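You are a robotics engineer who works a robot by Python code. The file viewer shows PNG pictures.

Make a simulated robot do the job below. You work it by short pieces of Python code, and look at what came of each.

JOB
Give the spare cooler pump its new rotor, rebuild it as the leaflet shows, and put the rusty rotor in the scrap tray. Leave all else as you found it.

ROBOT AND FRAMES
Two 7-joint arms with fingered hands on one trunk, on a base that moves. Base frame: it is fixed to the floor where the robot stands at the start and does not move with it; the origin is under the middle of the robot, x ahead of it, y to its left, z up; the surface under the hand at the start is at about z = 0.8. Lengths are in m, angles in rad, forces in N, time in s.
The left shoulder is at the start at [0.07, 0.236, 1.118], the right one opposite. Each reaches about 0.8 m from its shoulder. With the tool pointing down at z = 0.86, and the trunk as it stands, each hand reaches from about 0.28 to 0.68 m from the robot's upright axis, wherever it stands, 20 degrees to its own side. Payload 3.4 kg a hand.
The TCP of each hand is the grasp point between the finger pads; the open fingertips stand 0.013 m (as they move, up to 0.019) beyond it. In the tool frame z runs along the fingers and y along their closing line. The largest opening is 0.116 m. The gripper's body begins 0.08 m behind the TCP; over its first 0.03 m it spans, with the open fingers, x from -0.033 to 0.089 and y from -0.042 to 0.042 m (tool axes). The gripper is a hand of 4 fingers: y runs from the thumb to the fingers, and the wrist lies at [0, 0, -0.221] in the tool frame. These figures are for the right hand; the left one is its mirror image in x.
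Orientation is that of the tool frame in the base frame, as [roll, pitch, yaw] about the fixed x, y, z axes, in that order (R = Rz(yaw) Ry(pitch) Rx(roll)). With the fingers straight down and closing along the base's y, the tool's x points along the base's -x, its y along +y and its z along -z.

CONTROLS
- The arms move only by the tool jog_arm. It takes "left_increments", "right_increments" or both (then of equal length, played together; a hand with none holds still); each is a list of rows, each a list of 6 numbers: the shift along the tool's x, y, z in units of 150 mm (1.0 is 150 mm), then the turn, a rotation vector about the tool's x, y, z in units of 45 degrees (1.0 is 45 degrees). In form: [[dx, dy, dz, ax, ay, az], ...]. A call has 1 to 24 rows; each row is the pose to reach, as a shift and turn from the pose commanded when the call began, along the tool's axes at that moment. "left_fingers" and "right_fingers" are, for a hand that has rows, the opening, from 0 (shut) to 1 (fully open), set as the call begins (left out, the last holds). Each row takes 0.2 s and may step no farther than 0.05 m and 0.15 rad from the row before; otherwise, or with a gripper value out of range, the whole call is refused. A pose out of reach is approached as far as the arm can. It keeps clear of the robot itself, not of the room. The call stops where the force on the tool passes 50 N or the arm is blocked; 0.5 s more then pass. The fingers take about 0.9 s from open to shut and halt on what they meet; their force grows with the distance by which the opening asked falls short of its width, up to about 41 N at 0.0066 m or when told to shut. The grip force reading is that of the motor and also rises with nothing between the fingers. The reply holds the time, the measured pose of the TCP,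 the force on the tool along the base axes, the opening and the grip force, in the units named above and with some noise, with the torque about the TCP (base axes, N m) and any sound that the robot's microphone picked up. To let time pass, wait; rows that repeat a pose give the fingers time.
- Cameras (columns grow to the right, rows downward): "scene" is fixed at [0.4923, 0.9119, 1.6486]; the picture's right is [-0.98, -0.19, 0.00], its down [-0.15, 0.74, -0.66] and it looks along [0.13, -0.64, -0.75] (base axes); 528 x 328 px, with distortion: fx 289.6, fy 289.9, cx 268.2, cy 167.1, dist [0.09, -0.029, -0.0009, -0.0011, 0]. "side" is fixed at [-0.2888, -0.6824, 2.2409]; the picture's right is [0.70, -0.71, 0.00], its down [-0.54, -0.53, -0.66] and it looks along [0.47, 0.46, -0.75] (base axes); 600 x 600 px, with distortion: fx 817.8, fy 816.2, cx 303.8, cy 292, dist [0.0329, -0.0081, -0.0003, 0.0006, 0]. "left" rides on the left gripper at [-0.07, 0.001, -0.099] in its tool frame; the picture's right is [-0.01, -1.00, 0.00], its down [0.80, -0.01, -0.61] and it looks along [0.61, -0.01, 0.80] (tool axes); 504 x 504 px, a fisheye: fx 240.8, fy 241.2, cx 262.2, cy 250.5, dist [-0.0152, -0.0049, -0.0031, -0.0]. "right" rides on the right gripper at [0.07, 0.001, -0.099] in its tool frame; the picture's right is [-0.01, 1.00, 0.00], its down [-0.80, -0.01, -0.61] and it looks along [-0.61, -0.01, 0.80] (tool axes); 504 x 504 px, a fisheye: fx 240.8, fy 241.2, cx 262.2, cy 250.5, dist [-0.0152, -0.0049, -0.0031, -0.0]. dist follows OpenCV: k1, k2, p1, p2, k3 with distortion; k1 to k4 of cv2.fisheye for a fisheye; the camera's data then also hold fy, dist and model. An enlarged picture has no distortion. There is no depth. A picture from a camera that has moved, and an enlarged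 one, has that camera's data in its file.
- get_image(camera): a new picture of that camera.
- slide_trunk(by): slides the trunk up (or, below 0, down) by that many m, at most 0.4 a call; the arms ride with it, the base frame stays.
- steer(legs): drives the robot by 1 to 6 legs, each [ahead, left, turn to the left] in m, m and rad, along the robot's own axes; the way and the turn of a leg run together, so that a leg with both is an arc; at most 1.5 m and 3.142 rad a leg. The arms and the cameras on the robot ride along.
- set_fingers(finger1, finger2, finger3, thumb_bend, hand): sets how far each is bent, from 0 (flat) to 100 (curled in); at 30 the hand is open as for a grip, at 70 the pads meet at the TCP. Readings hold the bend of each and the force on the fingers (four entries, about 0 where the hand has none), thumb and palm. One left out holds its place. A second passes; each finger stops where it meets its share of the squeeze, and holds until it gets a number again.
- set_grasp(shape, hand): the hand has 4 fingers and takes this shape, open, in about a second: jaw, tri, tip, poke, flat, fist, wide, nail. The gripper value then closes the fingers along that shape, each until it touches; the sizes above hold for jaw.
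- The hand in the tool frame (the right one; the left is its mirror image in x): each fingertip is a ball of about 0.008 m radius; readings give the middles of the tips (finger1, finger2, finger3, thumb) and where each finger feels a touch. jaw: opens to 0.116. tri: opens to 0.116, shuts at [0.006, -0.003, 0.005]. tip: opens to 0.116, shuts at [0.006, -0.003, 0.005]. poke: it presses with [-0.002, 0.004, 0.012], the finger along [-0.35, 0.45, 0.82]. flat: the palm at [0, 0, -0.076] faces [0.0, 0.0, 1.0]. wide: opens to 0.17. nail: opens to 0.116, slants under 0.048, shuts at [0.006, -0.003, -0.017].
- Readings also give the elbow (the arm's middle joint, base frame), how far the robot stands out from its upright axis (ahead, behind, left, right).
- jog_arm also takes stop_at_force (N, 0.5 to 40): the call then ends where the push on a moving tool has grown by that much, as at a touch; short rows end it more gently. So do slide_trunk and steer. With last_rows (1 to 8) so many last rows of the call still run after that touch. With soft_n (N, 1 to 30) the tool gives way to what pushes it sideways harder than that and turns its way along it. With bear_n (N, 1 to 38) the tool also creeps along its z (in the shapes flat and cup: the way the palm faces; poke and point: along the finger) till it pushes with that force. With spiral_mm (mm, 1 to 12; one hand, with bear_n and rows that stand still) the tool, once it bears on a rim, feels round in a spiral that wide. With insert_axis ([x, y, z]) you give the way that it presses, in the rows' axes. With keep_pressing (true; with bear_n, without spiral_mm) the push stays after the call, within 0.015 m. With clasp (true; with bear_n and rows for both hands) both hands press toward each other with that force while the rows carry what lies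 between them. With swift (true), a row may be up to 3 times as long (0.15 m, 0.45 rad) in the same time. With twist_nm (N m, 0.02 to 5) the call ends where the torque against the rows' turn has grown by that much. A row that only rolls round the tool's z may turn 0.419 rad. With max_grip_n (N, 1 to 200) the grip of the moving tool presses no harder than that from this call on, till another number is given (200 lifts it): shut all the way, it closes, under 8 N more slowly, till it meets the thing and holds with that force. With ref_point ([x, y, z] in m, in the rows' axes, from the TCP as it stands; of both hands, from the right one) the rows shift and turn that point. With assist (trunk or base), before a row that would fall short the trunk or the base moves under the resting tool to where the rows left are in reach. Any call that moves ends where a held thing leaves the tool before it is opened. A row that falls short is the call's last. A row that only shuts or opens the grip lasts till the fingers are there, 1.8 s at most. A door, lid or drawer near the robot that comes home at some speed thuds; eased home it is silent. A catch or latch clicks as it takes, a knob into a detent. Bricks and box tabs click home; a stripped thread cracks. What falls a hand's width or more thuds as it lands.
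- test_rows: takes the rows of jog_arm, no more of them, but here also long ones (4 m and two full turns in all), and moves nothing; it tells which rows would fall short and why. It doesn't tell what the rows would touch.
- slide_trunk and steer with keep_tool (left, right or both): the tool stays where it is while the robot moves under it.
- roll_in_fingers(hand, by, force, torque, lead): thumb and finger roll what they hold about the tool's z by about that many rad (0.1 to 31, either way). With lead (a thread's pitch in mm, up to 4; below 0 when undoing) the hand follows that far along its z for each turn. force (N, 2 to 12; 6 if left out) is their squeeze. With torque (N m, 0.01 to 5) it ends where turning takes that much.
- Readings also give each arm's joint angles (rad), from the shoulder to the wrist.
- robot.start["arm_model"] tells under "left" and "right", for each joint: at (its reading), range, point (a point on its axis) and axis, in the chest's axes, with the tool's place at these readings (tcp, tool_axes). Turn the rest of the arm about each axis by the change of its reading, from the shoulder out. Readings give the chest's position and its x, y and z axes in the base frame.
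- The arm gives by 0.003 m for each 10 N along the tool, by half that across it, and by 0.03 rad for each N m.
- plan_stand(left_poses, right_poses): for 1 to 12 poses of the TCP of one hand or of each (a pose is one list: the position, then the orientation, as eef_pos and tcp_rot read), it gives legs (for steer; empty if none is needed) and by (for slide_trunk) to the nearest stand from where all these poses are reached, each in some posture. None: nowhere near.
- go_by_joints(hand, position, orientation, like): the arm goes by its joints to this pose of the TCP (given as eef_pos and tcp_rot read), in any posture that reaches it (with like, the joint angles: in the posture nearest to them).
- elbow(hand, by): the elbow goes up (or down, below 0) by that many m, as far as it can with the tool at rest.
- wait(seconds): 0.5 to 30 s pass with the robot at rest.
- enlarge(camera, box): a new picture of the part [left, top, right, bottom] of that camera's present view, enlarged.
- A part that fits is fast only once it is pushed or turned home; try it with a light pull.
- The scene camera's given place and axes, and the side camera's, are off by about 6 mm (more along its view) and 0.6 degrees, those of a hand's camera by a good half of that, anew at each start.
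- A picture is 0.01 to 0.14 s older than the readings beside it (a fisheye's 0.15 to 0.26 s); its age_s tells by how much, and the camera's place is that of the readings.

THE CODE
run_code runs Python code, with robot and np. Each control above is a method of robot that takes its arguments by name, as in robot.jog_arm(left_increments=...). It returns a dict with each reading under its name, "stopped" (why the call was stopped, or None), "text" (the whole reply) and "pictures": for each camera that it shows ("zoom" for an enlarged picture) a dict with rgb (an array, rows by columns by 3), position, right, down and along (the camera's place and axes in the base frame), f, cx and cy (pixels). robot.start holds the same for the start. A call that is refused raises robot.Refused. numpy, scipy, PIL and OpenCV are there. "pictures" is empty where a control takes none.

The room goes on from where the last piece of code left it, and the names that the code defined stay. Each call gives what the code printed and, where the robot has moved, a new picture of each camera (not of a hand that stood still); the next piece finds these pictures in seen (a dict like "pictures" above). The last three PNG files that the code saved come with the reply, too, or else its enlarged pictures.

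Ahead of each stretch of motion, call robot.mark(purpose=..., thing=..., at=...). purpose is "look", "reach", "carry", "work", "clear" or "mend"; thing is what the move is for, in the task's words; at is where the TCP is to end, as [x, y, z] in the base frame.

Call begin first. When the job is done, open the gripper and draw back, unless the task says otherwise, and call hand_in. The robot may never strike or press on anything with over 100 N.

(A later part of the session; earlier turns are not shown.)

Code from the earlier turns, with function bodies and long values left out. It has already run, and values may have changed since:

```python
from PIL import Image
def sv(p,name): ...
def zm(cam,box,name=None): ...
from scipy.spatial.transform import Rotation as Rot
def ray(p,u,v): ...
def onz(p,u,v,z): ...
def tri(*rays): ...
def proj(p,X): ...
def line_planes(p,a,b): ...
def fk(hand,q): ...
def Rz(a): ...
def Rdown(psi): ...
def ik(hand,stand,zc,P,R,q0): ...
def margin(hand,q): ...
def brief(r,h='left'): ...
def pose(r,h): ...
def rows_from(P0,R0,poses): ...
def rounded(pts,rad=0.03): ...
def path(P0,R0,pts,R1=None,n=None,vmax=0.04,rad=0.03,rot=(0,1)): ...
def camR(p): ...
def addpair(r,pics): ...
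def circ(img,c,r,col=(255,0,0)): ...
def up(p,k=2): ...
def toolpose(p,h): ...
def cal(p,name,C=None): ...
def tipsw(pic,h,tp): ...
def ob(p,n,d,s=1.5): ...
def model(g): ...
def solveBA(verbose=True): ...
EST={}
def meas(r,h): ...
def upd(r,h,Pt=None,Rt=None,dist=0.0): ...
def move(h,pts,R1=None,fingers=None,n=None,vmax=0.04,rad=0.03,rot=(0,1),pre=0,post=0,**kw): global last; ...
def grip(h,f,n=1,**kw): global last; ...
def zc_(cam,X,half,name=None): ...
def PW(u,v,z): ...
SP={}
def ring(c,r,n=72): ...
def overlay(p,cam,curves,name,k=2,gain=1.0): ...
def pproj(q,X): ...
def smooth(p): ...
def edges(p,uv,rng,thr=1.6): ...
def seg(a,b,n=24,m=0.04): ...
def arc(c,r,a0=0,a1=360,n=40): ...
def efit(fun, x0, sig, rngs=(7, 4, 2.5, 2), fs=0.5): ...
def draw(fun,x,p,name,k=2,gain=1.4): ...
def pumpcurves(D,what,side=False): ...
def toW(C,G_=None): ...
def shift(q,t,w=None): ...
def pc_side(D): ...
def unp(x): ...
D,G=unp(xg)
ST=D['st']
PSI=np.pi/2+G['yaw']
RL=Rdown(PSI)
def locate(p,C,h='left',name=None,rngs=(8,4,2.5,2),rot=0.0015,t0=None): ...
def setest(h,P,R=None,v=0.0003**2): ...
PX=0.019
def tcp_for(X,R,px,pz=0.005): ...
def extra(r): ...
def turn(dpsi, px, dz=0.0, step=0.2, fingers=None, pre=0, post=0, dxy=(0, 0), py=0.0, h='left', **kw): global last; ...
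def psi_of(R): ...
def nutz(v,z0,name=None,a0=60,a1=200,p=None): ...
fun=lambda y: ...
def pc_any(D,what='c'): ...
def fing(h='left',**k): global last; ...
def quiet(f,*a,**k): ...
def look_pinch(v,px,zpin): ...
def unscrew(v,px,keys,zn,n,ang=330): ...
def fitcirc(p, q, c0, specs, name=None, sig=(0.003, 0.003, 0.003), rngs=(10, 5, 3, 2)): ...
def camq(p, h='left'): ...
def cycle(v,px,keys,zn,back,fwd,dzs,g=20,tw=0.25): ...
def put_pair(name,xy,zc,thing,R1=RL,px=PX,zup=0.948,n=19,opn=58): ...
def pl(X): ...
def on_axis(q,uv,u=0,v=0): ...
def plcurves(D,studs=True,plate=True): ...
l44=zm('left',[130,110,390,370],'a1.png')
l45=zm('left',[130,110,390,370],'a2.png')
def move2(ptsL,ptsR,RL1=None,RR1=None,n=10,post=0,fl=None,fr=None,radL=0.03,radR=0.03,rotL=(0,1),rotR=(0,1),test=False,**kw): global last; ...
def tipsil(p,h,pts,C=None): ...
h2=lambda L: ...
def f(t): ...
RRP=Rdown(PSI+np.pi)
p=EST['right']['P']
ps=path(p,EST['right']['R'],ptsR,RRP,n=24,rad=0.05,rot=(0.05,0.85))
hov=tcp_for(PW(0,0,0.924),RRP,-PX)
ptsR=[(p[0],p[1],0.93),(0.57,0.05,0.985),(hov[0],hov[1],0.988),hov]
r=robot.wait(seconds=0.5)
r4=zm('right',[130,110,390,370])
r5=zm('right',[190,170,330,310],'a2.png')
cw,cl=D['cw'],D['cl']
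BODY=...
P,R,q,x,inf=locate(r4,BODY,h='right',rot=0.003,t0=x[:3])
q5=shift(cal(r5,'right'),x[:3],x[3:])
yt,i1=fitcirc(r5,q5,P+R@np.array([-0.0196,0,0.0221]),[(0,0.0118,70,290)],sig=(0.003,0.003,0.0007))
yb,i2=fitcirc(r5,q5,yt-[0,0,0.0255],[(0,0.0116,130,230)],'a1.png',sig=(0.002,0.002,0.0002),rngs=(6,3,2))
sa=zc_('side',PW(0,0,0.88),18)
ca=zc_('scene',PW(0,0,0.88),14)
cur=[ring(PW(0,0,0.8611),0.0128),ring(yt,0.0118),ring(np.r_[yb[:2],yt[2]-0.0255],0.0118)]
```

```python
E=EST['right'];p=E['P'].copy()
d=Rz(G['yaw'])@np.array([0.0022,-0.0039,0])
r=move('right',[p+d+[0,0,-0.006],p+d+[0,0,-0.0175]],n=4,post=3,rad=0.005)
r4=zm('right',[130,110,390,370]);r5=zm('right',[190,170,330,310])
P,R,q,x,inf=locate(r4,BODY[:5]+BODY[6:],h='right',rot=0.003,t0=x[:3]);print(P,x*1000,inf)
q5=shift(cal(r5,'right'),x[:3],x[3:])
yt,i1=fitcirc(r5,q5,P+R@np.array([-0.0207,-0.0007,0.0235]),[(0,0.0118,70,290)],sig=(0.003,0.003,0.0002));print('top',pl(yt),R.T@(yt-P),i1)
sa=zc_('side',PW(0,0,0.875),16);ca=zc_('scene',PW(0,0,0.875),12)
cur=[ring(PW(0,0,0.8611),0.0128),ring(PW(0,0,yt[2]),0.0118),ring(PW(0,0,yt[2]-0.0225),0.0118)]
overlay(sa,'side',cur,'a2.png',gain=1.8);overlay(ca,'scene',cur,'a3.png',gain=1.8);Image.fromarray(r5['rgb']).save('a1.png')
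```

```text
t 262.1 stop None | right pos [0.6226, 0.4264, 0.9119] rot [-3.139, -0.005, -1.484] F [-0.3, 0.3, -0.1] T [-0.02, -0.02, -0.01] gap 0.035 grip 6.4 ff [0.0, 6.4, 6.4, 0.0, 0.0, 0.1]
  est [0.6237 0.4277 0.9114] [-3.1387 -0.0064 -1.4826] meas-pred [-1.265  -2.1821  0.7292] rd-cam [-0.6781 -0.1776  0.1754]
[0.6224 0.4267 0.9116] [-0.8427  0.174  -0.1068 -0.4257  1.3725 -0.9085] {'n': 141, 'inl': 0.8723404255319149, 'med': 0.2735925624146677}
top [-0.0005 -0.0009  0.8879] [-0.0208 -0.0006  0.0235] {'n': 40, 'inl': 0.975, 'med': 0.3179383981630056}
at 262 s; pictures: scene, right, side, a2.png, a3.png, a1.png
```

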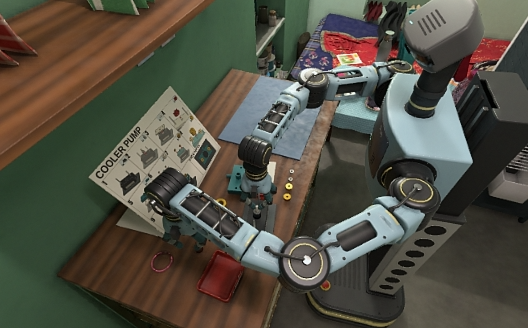

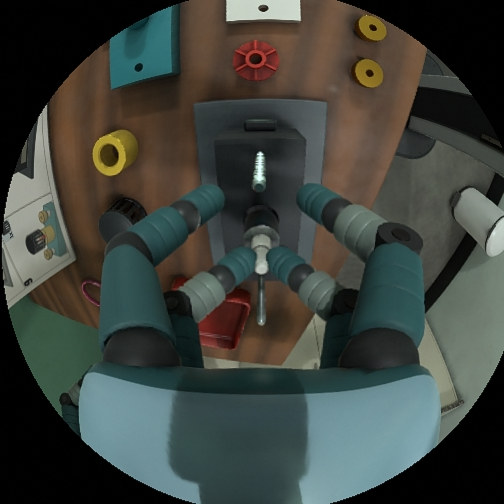

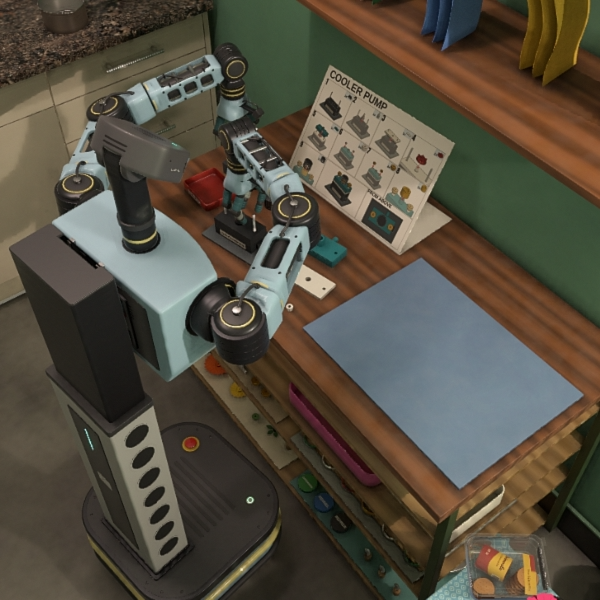

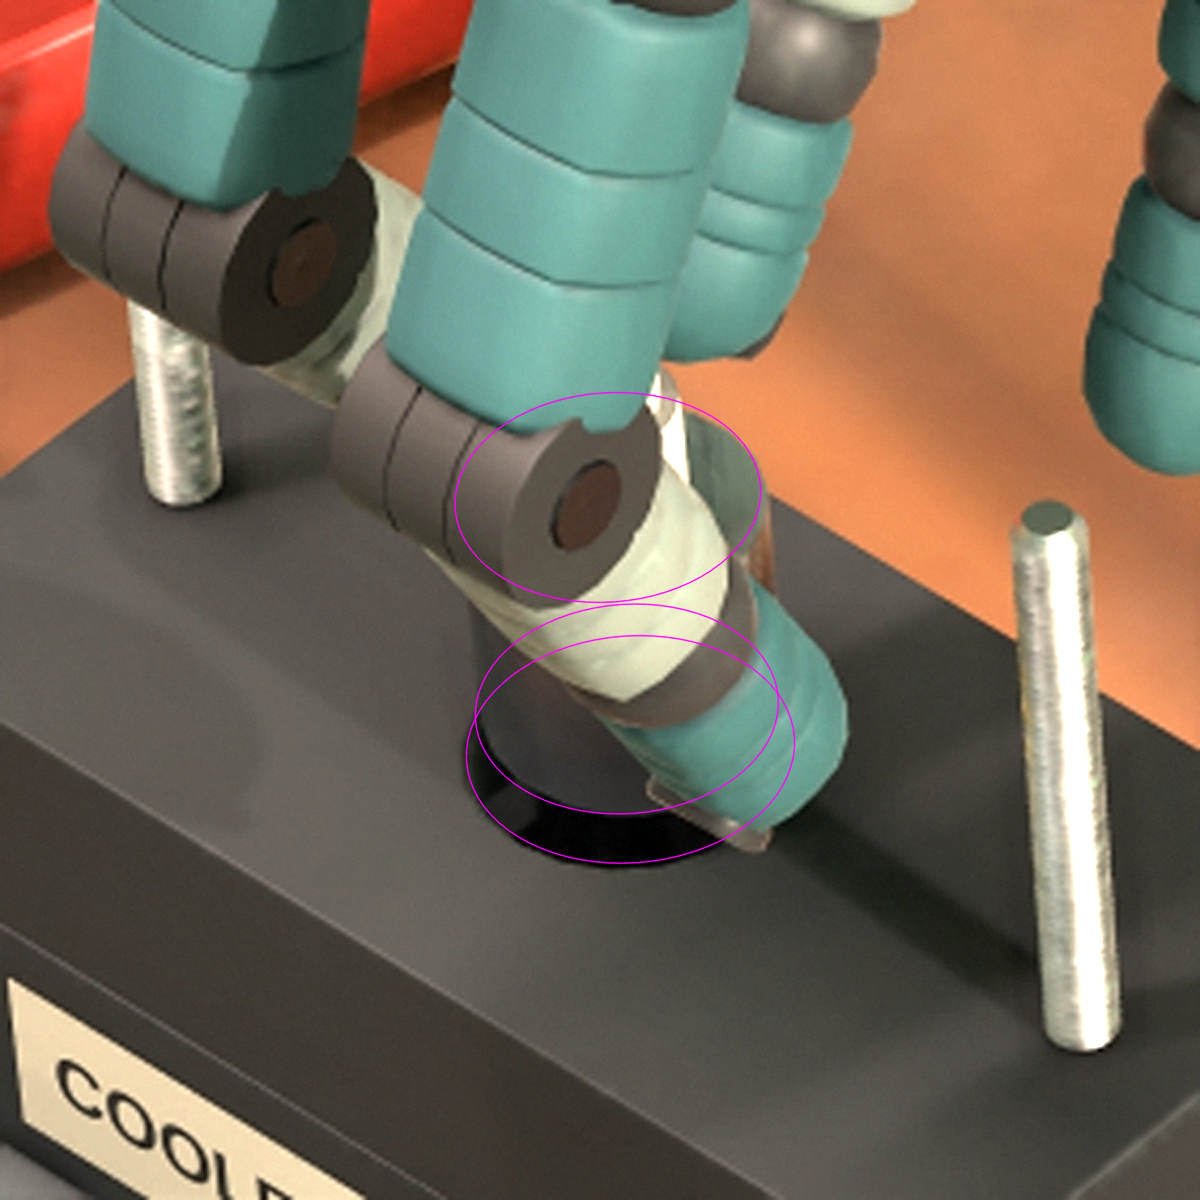

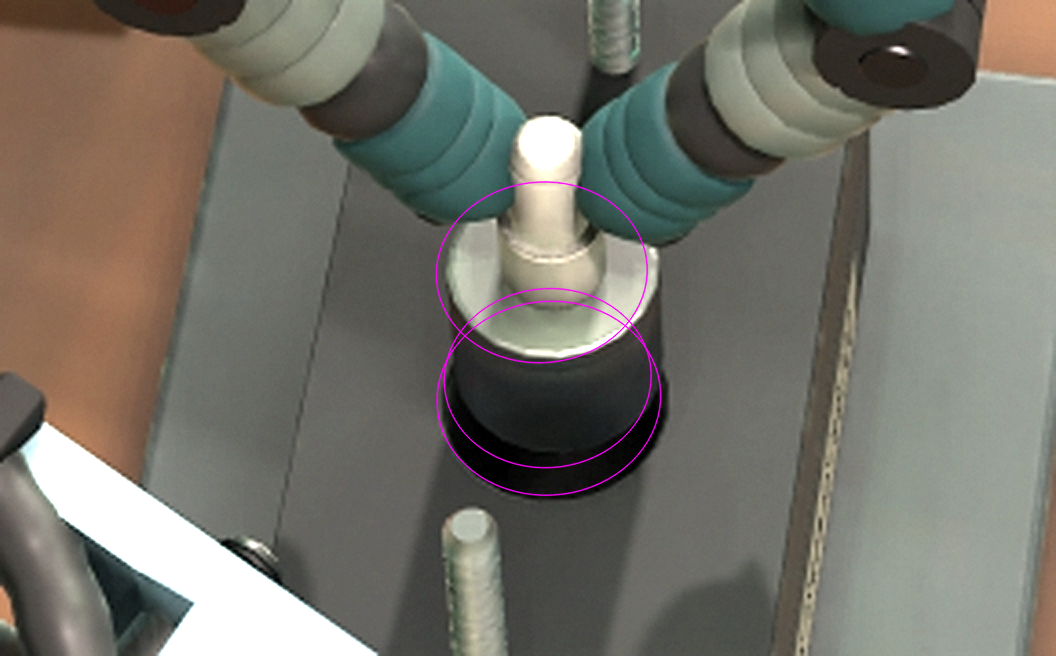

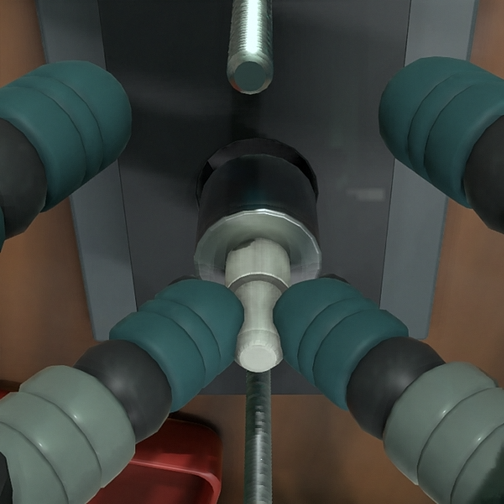

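```python
E=EST['right'];p=E['P'].copy()
d=Rz(G['yaw'])@np.array([0.0005,0.0009,0])
r=move('right',[p+d+[0,0,-0.002],p+d+[0,0,-0.033]],n=12,rad=0.002,stop_at_force=3)
print('travel',EST['right']['P']-p,r['right_fingertips'])
sa=zc_('side',PW(0,0,0.87),16,'a1.png');ca=zc_('scene',PW(0,0,0.87),12,'a2.png');r5=zm('right',[190,170,330,310],'a3.png')
```

```text
t 265.0 stop stopped in row 12 (right hand): the force on the tool changed by as much as was asked; the commanded pose now lies on the row's line, as far along as the tool got | right pos [0.6243, 0.4278, 0.8831] rot [-3.139, -0.005, -1.484] F [-0.4, -0.1, 0.5] T [-0.01, 0.03, 0.03] gap 0.035 grip 7.2 ff [0.1, 7.2, 6.8, 0.0, 0.0, 0.0]
  >> ["stopped in row 12 (right hand): the force on the tool changed by as much as was asked; the commanded pose now lies on the row's line, as far along as the tool got"]
  est [0.6242 0.4279 0.8826] [-3.1387 -0.0061 -1.4828] meas-pred [ 0.1487 -0.8113  4.1965] rd-cam [ 0.1174 -0.1515  1.0242]
travel [ 0.0006  0.0001 -0.0288] [[0.0189, 0.0254, 0.004], [-0.0195, 0.0103, 0.003], [-0.0188, -0.0094, 0.0037], [0.0191, -0.0242, 0.0054]]
at 265 s; pictures: scene, right, side, a1.png, a2.png, a3.png
```

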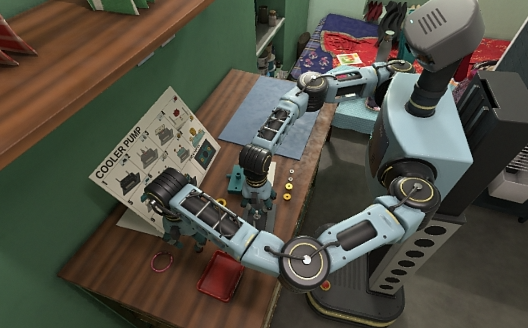

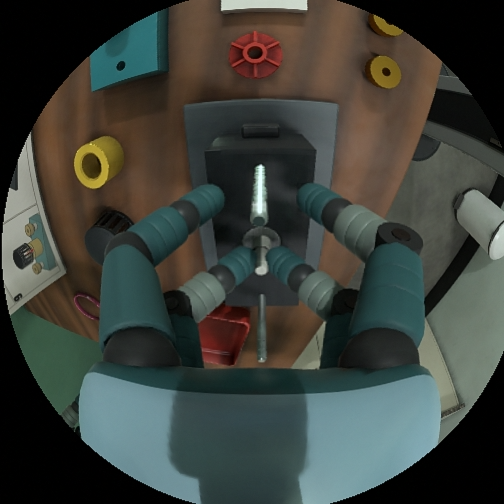

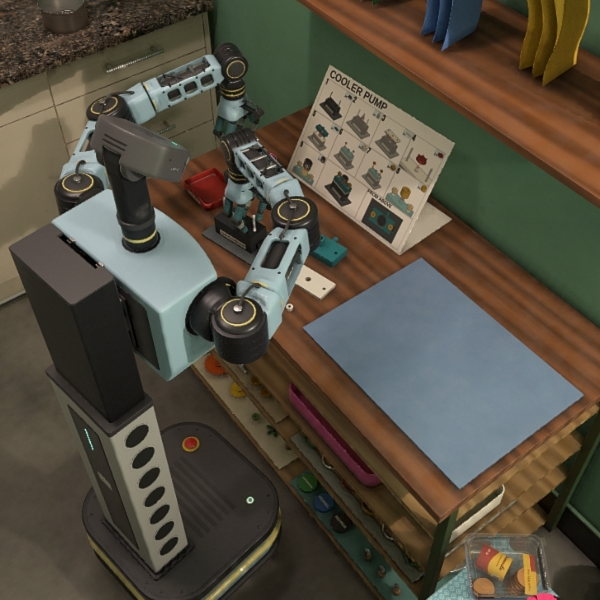

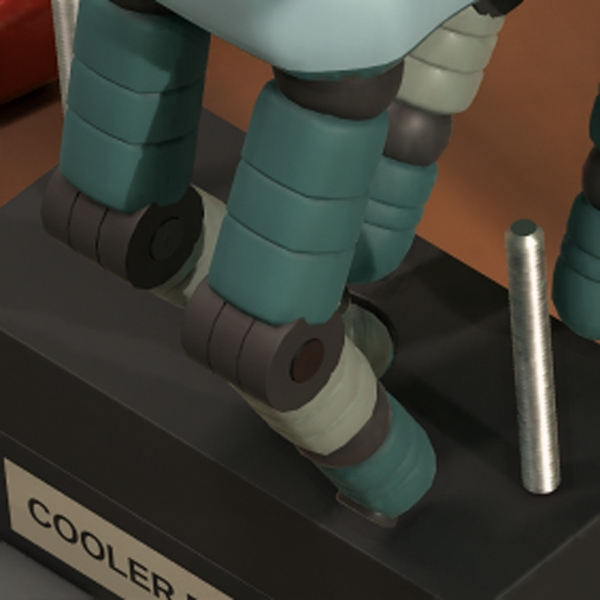

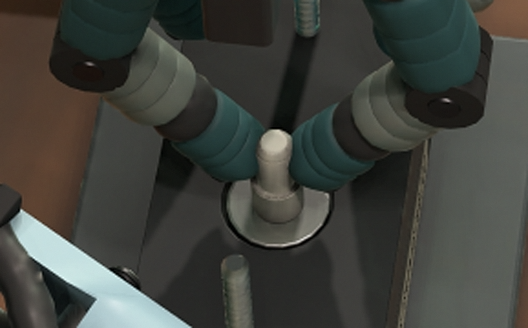

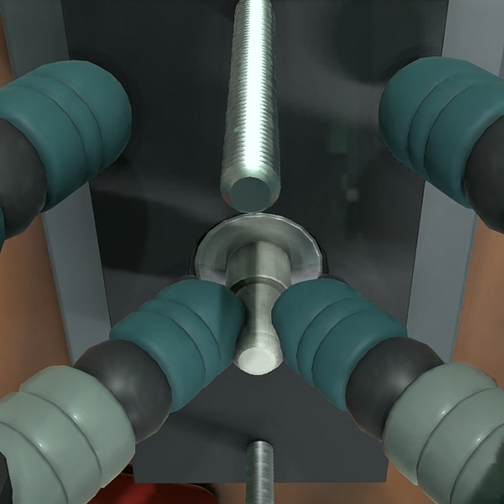

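```python
robot.mark(purpose='clear',thing='new rotor',at=[0.52,-0.25,0.96])
r=fing('right',finger2=59,finger3=59)
EL,ER=EST['left'],EST['right'];p=ER['P'].copy()
pr=path(ER['P'],ER['R'],[(p[0],p[1],0.975),(0.575,0.05,0.98),(0.52,-0.25,0.96)],Rdown(np.radians(200)),n=22,rad=0.035,rot=(0.15,1))
hovP=SP['plate']+[0,0,0.02]
pl_=path(EL['P'],EL['R'],[(0.66,0.30,0.955),(hovP[0],hovP[1],0.92),hovP],RL,n=14,rad=0.04)
pr=pr+[pr[-1]]*2; pl_=[(EL['P'],EL['R'])]*9+pl_+[pl_[-1]]
print([round(float(np.linalg.norm((a[0]-b[0])[:2])),2) for a,b in zip(pr,pl_)])
rl=rows_from(EL['P'],EL['R'],pl_);rr=rows_from(ER['P'],ER['R'],pr)
print(np.abs(np.diff(np.array(rl)[:,:3],axis=0)).max()*0.15,np.linalg.norm(np.diff(np.array(rl)[:,:3],axis=0),axis=1).max()*0.15,np.linalg.norm(np.diff(np.array(rr)[:,:3],axis=0),axis=1).max()*0.15)
print(robot.test_rows(left_increments=rl,right_increments=rr)['text'])
```

```text
fing t 265.8 bend [58.0, 60.0, 60.0, 58.0] ff [0.0, 0.1, 0.0, 0.0, 0.1, 0.0] F [-0.5, -0.2, 0.0] tips [[0.0189, 0.0254, 0.004], [-0.0183, 0.023, 0.0023], [-0.0192, -0.0227, 0.0027], [0.0191, -0.0242, 0.0054]] touch None None
[0.22, 0.22, 0.22, 0.22, 0.26, 0.3, 0.34, 0.38, 0.42, 0.46, 0.48, 0.48, 0.48, 0.48, 0.48, 0.48, 0.49, 0.49, 0.48, 0.48, 0.49, 0.5, 0.5, 0.5]
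0.03870087878215158 0.04209858255268808 0.043525031016632944
every row is in reach
left fingertips at the last pose, as now bent (base frame): [[0.664, 0.215, 0.831], [0.659, 0.252, 0.831], [0.614, 0.248, 0.831], [0.614, 0.211, 0.832]]
right fingertips at the last pose, as now bent (base frame): [[0.492, -0.234, 0.952], [0.528, -0.223, 0.953], [0.544, -0.267, 0.953], [0.509, -0.281, 0.951]]
at 266 s; pictures: scene, side
```

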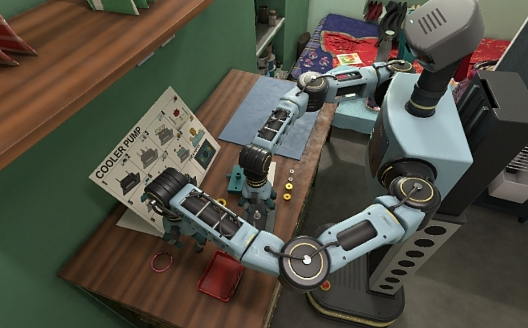

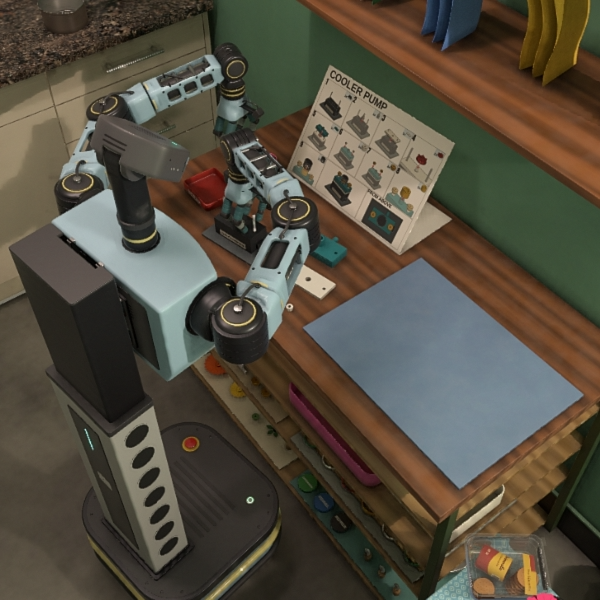

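```python
robot.mark(purpose='reach',thing='plate',at=SP['plate'].tolist())
r=robot.jog_arm(left_increments=rl,right_increments=rr,left_fingers=0.62);last=r;brief(r);extra(r)
r=robot.wait(seconds=0.5)
upd(r,'left',pl_[-1][0],pl_[-1][1],0.4);upd(r,'right',pr[-1][0],pr[-1][1],0.7)
def rectcurves(ztop,thick,holes=(0.0037,0.0068),near_bottom=True):
    C=[seg((-cw,-cl,ztop-(thick if near_bottom else 0)),(cw,-cl,ztop-(thick if near_bottom else 0))),seg((-cw,cl,ztop),(cw,cl,ztop)),seg((-cw,-cl,ztop),(-cw,cl,ztop),40),seg((cw,-cl,ztop),(cw,cl,ztop),40)]
    C+=[arc((0,v,ztop),holes[0],180,360,14) for v in(-ST,ST)]
    if holes[1]:C.append(arc((0,0,ztop),holes[1],180,360,18))
    return C
def fitbody(p,q,C,c0,yaw0,sig=(0.003,0.003,0.002,0.002,0.002,0.02),name=None,rngs=(10,5,3,2)):
    def T(x): return Rot.from_rotvec([x[3],x[4],0]).as_matrix()@Rz(x[5])
    fun=lambda x:[(p,pproj(q,c@T(x).T+x[:3])) for c in C]
    x,inf=efit(fun,np.r_[c0,0,0,yaw0],sig,rngs=rngs)
    if name:draw(fun,x,p,name)
    return x,inf
PLC=rectcurves(0,0.0084)
l51=zm('left',[130,110,390,370]);q=camq(l51)
xb,inf=fitbody(l51,q,PLC,np.r_[SP['plate'][:2],0.8105],G['yaw'],name='a1.png');print(xb,inf,SP['plate'])
s51=zc_('side',PW(0,0,0.87),16,'a2.png');print('new shaft top',on_axis(cal(s51,'side'),(306,229)))
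```

```text
t 271.7 stop None | left pos [0.6378, 0.231, 0.8366] rot [3.141, -0.001, 1.654] F [0.2, -0.1, -0.4] T [0.01, 0.0, 0.01] gap 0.0713 grip 0.1 ff [0.0, 0.0, 0.1, 0.0, 0.1, 0.0]
  >> ["left joints allow a turn about the tool's z of: [4.363, -1.92]"]
  est [0.6371 0.2312 0.8363] [-3.1416 -0.0003  1.6548] meas-pred [ 0.3471 -0.789   0.3617] rd-cam [ 1.4144 -0.3128  0.7175]
  est [ 0.5174 -0.2508  0.9563] [ 3.1371  0.0005 -2.7901] meas-pred [-2.6326 -0.7757 -3.7487] rd-cam [-1.5348 -0.0486 -0.3025]
[ 0.636   0.2311  0.8106 -0.0004  0.0001  0.0872] {'n': 174, 'inl': 1.0, 'med': 0.07784688987203267} [0.6367 0.2319 0.816 ]
new shaft top (np.float64(0.8853), 0.0002)
at 272 s; pictures: scene, right, left, side, a1.png, a2.png
```

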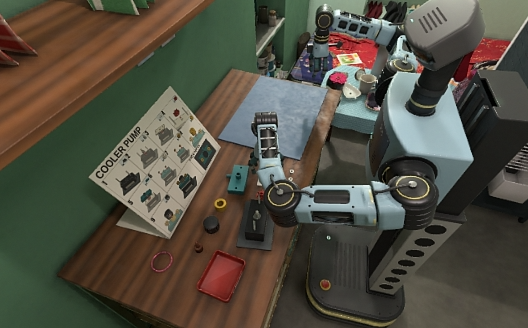

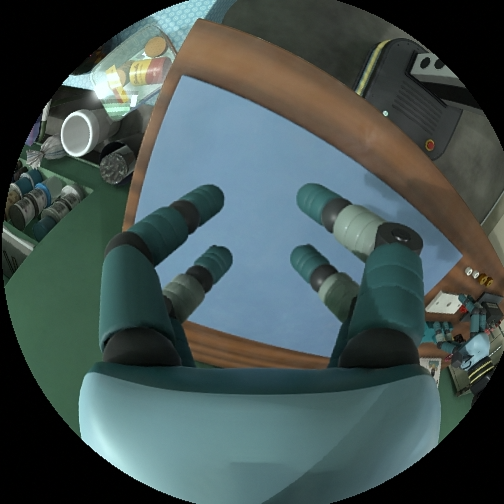

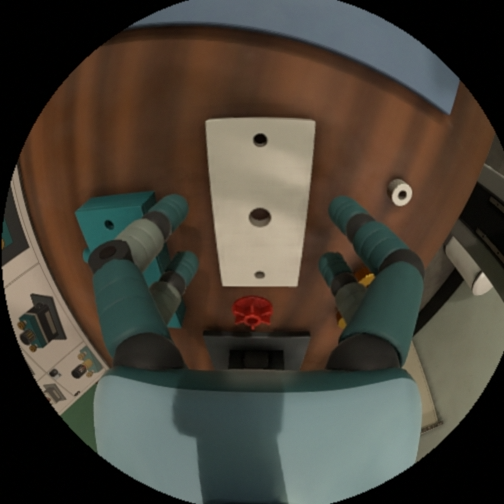

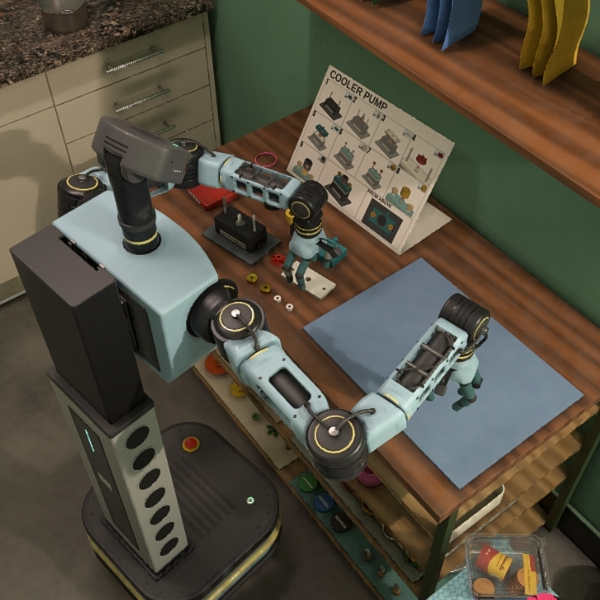

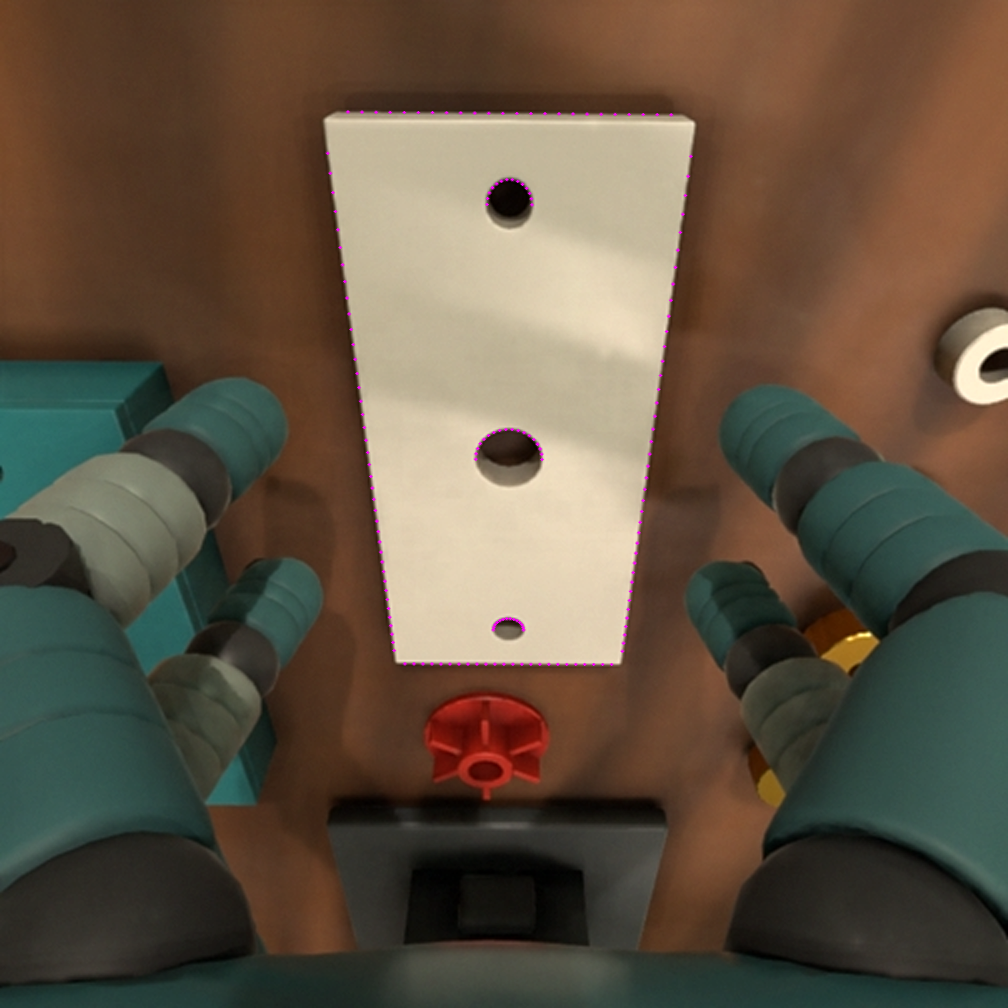

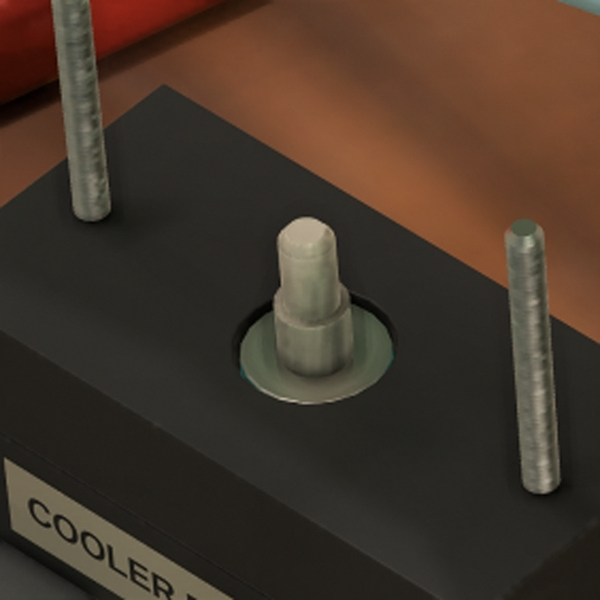

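```python
tg=np.r_[xb[:2],xb[2]+0.0043]
r=move('left',[tg],n=4,max_grip_n=10)
r=grip('left',0.3)
l52=zm('left',[130,110,390,370],'a1.png')
ok=min(r['left_finger forces'][i] for i in (0,1,2,4))>3
def inhand(p,C,c_tool,name=None,sig=(0.003,0.003,0.002,0.02,0.02,0.02),h='left'):
    q=cal(p,h);P,R=toolpose(p,h)
    x,inf=fitbody(p,q,C,P+R@np.array(c_tool),psi_of(R)-np.pi/2,sig=sig,name=name)
    Rb=Rot.from_rotvec([x[3],x[4],0]).as_matrix()@Rz(x[5])
    return R.T@(x[:3]-P),R.T@Rb,inf
RB0=RL.T@Rz(G['yaw'])
for nm,p in(('old seated',l44),('old up',l45),('now',l52)):
    t,Rb,inf=inhand(p,PLC,[0,0,0.0043]);print(nm,t*1000,Rot.from_matrix(RB0.T@Rb).as_rotvec(),inf)
```

```text
t 273.6 stop None | left pos [0.6376, 0.2324, 0.8144] rot [3.141, -0.001, 1.654] F [0.1, 0.5, 0.3] T [-0.01, 0.01, 0.0] gap 0.0713 grip 0.1 ff [0.0, 0.0, 0.0, 0.1, 0.0, 0.0]
  est [0.6359 0.2318 0.8149] [ 3.1414 -0.0001  1.6549] meas-pred [-0.0637  1.2573  0.0341] rd-cam [ 3.4111  0.0859 -1.0054]
t 274.8 stop None | left pos [0.6361, 0.2314, 0.8147] rot [3.141, -0.001, 1.654] F [0.0, 0.1, -0.7] T [0.04, 0.01, 0.0] gap 0.0518 grip 10.6 ff [8.6, 8.5, 7.8, 0.0, 9.4, 0.0]
  tips [[-0.0192, 0.0349, 0.0048], [0.0185, 0.0347, 0.0049], [0.019, -0.0339, 0.0046], [-0.0181, -0.0337, 0.0025]]
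  est [0.6356 0.2318 0.815 ] [3.1413 0.     1.655 ] meas-pred [-0.8904  0.0284  0.409 ] rd-cam [ 2.1322 -0.792  -1.1914]
old seated [-0.1572 -0.0561  4.6048] [ 0.0015 -0.0054  0.0032] {'n': 167, 'inl': 0.9221556886227545, 'med': 0.13816168060726652}
old up [-0.1663 -0.1225  4.9794] [ 0.0014 -0.0046  0.0029] {'n': 166, 'inl': 0.9578313253012049, 'med': 0.09869897544639517}
now [-0.666   0.4189  4.6707] [-0.0007  0.0008  0.0157] {'n': 166, 'inl': 0.963855421686747, 'med': 0.09639480481414273}
at 275 s; pictures: scene, left, side, a1.png
```

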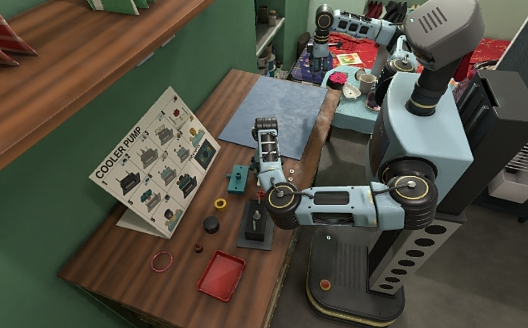

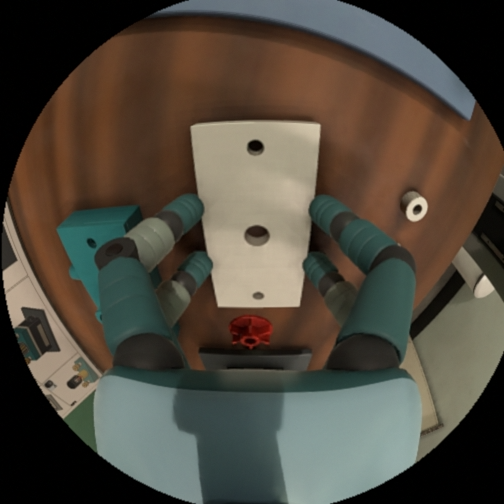

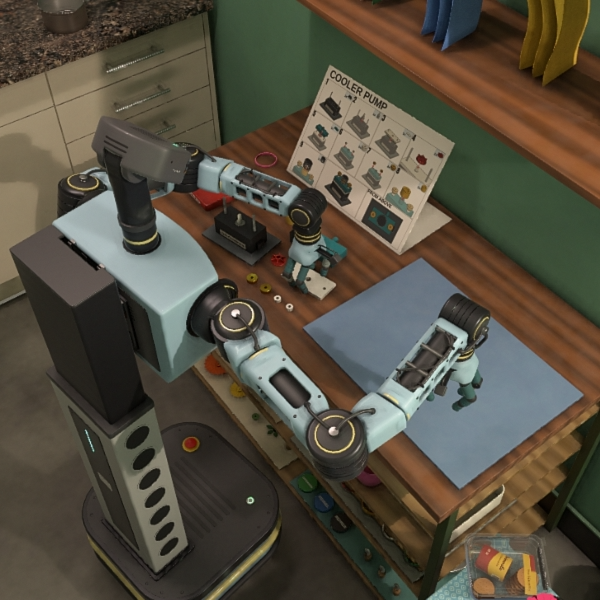

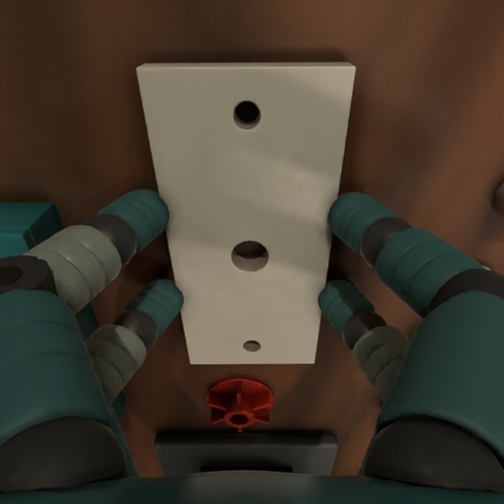

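```python
t,Rb,inf=inhand(l52,PLC,[0,0,0.0043])
def hand_for(Xb,t,Rb,tilt=False):
    R=Rz(G['yaw'])@Rb.T
    if not tilt: R=Rdown(psi_of(R))
    return np.array(Xb)-R@t,R
Ph,Rh=hand_for(PW(0,0,0.9305),t,Rb)
robot.mark(purpose='carry',thing='plate',at=PW(0,0,0.874).tolist())
p=EST['left']['P']
r=move('left',[(p[0],p[1],0.94),(Ph[0],Ph[1]-0.03,0.95),Ph],Rh,n=16,post=3,rad=0.04)
l53=zm('left',[130,70,390,330])
BASE=[seg((-D['pw'],-D['pl'],D['zp']),(D['pw'],-D['pl'],D['zp'])),seg((-D['pw'],-D['pl'],D['zp']),(-D['pw'],-0.045,D['zp']),14),seg((D['pw'],-D['pl'],D['zp']),(D['pw'],-0.045,D['zp']),14)]
BEND=[seg((-cw,-cl,D['z0']),(cw,-cl,D['z0'])),seg((-cw,-cl,D['z0']),(-cw,-cl+0.008,D['z0']),5),seg((cw,-cl,D['z0']),(cw,-cl+0.008,D['z0']),5),seg((-cw,-cl,D['z0']),(-cw,-cl,0.815),12),seg((cw,-cl,D['z0']),(cw,-cl,0.815),12)]
P,R,q,x,inf=locate(l53,BASE+BEND,name='a1.png');print(P,x*1000,inf)
t,Rb,inf=inhand(l53,PLC,t);print(t*1000,Rot.from_matrix(RB0.T@Rb).as_rotvec(),inf)
print('plate centre',pl(P+R@t),'rot',Rot.from_matrix(Rz(-G['yaw'])@R@Rb).as_rotvec())
s53=zc_('side',PW(0,0,0.91),30)
cur=toW([np.array([(-cw,-cl,z),(cw,-cl,z),(cw,cl,z),(-cw,cl,z),(-cw,-cl,z)]) for z in((P+R@t)[2],(P+R@t)[2]-0.0084)]+[arc((0,v,(P+R@t)[2]),0.0037) for v in(-ST,ST)])
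overlay(s53,'side',cur,'a2.png')
```

```text
t 278.7 stop None | left pos [0.6216, 0.4483, 0.9355] rot [3.141, -0.003, 1.635] F [0.1, -1.3, 0.2] T [-0.01, -0.01, 0.01] gap 0.0515 grip 10.0 ff [7.9, 7.9, 7.3, 0.1, 8.3, 0.0]
  est [0.6215 0.4485 0.9348] [ 3.1414 -0.0016  1.6367] meas-pred [ 0.4448 -0.4792 -0.4791] rd-cam [ 0.0363 -0.2333  1.6166]
[0.6227 0.4481 0.9342] [ 1.1543 -0.4039  0.3088  0.1665  0.1745  0.0401] {'n': 104, 'inl': 0.9423076923076923, 'med': 0.26826370350651213}
[-0.6848  0.5387  5.1438] [ 0.0074 -0.0002  0.015 ] {'n': 166, 'inl': 0.9578313253012049, 'med': 0.10678617010703219}
plate centre [ 0.0016 -0.0009  0.9291] rot [ 0.0102 -0.0003 -0.0036]
at 279 s; pictures: scene, left, side, a1.png, a2.png
```

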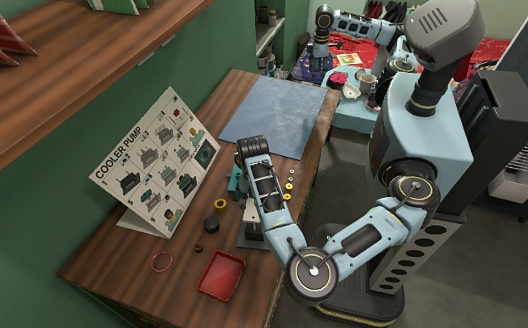

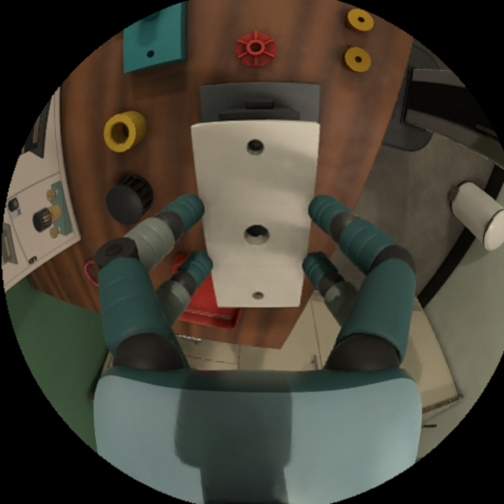

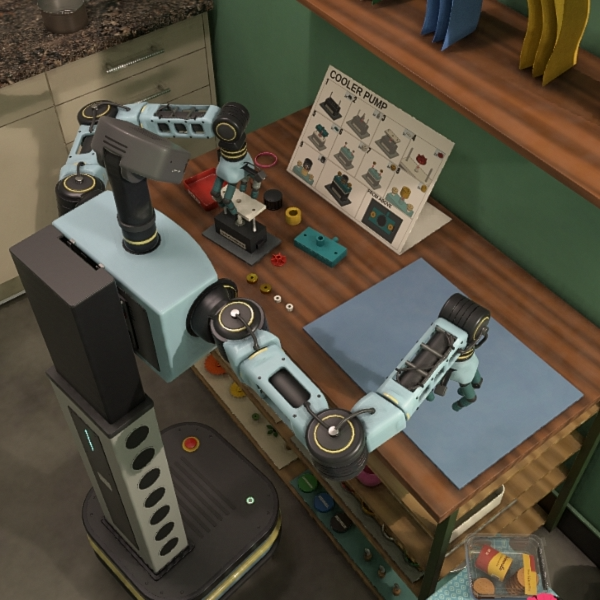

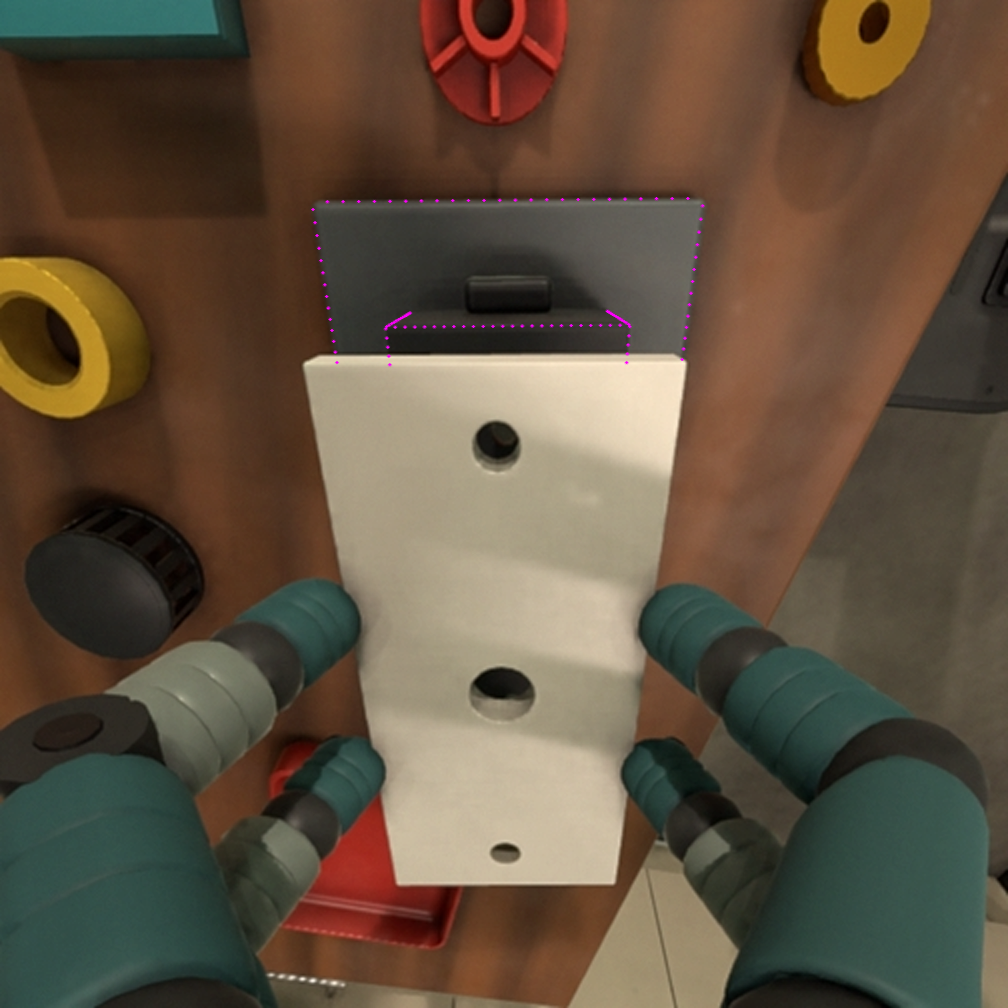

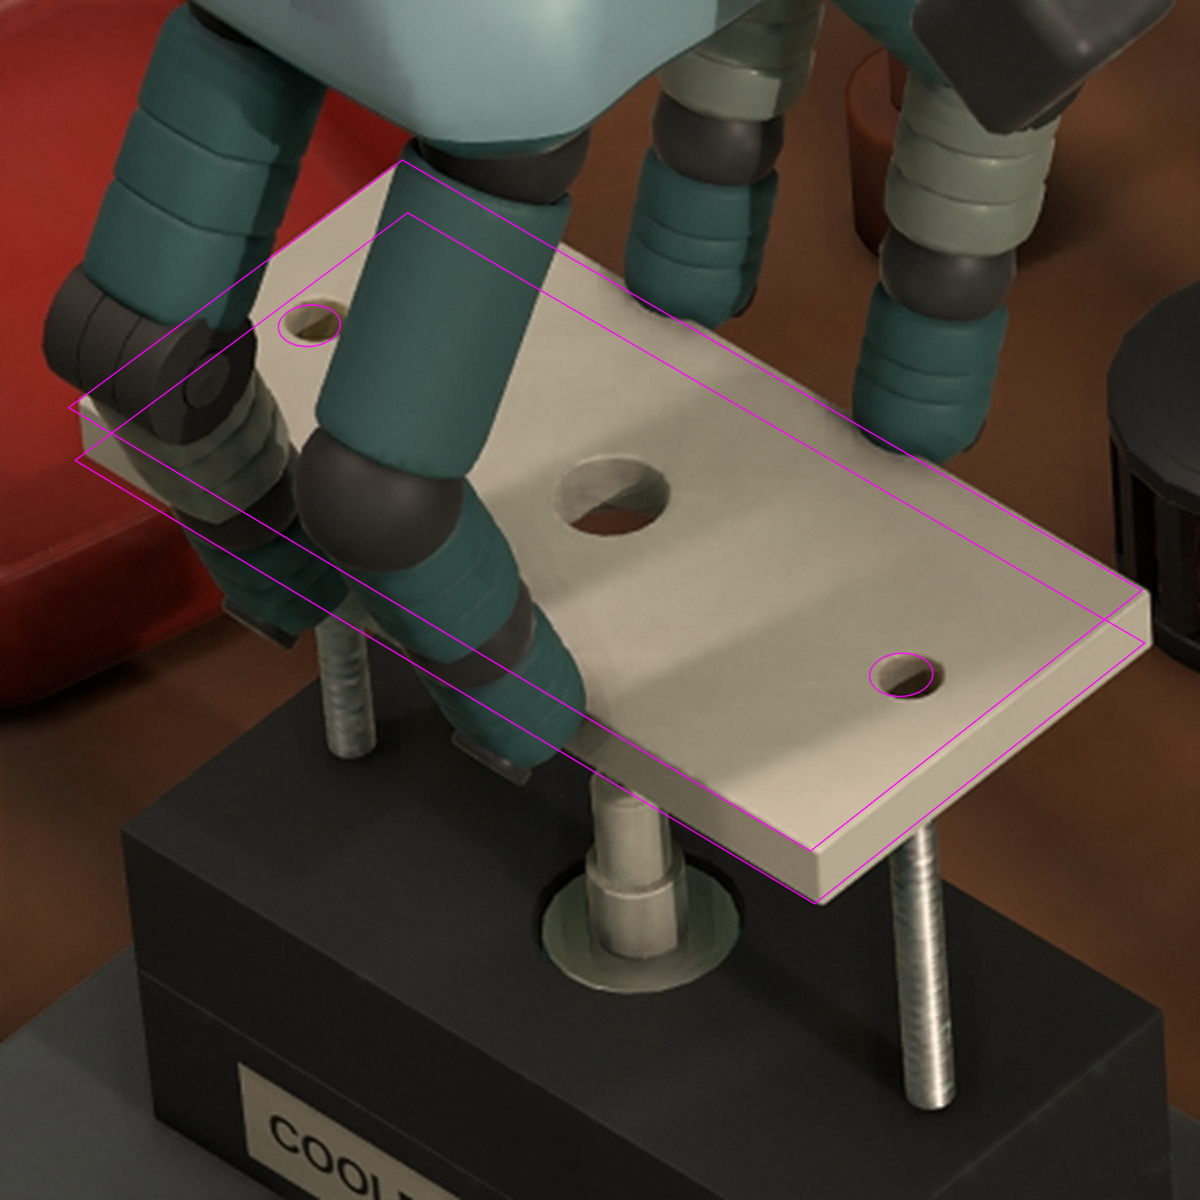

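```python
E=EST['left'];p=E['P'].copy()
d=Rz(G['yaw'])@np.array([-0.0011,0.0008,0]);R1=Rz(0.003)@E['R']
r=move('left',[p+d+[0,0,-0.003],p+d+[0,0,-0.064]],R1,n=16,rad=0.002,rot=(0,0.05),stop_at_force=3)
print('travel',EST['left']['P']-p)
l54=zm('left',[130,110,390,370],'a1.png');s54=zc_('side',PW(0,0,0.88),30,'a2.png')
```

```text
t 282.0 stop stopped in row 14 (left hand): the force on the tool changed by as much as was asked; the commanded pose now lies on the row's line, as far along as the tool got | left pos [0.6205, 0.4489, 0.8844] rot [3.141, -0.003, 1.635] F [0.2, 0.2, 0.0] T [0.01, 0.04, -0.01] gap 0.0519 grip 10.6 ff [7.9, 7.7, 7.4, 0.0, 7.9, 0.0]
  >> ["stopped in row 14 (left hand): the force on the tool changed by as much as was asked; the commanded pose now lies on the row's line, as far along as the tool got"]
  est [0.62   0.4494 0.8849] [ 3.141  -0.0021  1.6377] meas-pred [-0.3612  0.1505 14.1521] rd-cam [ 1.0505 -0.9245 -1.0665]
travel [-0.0015  0.0009 -0.0498]
at 282 s; pictures: scene, left, side, a1.png, a2.png
```

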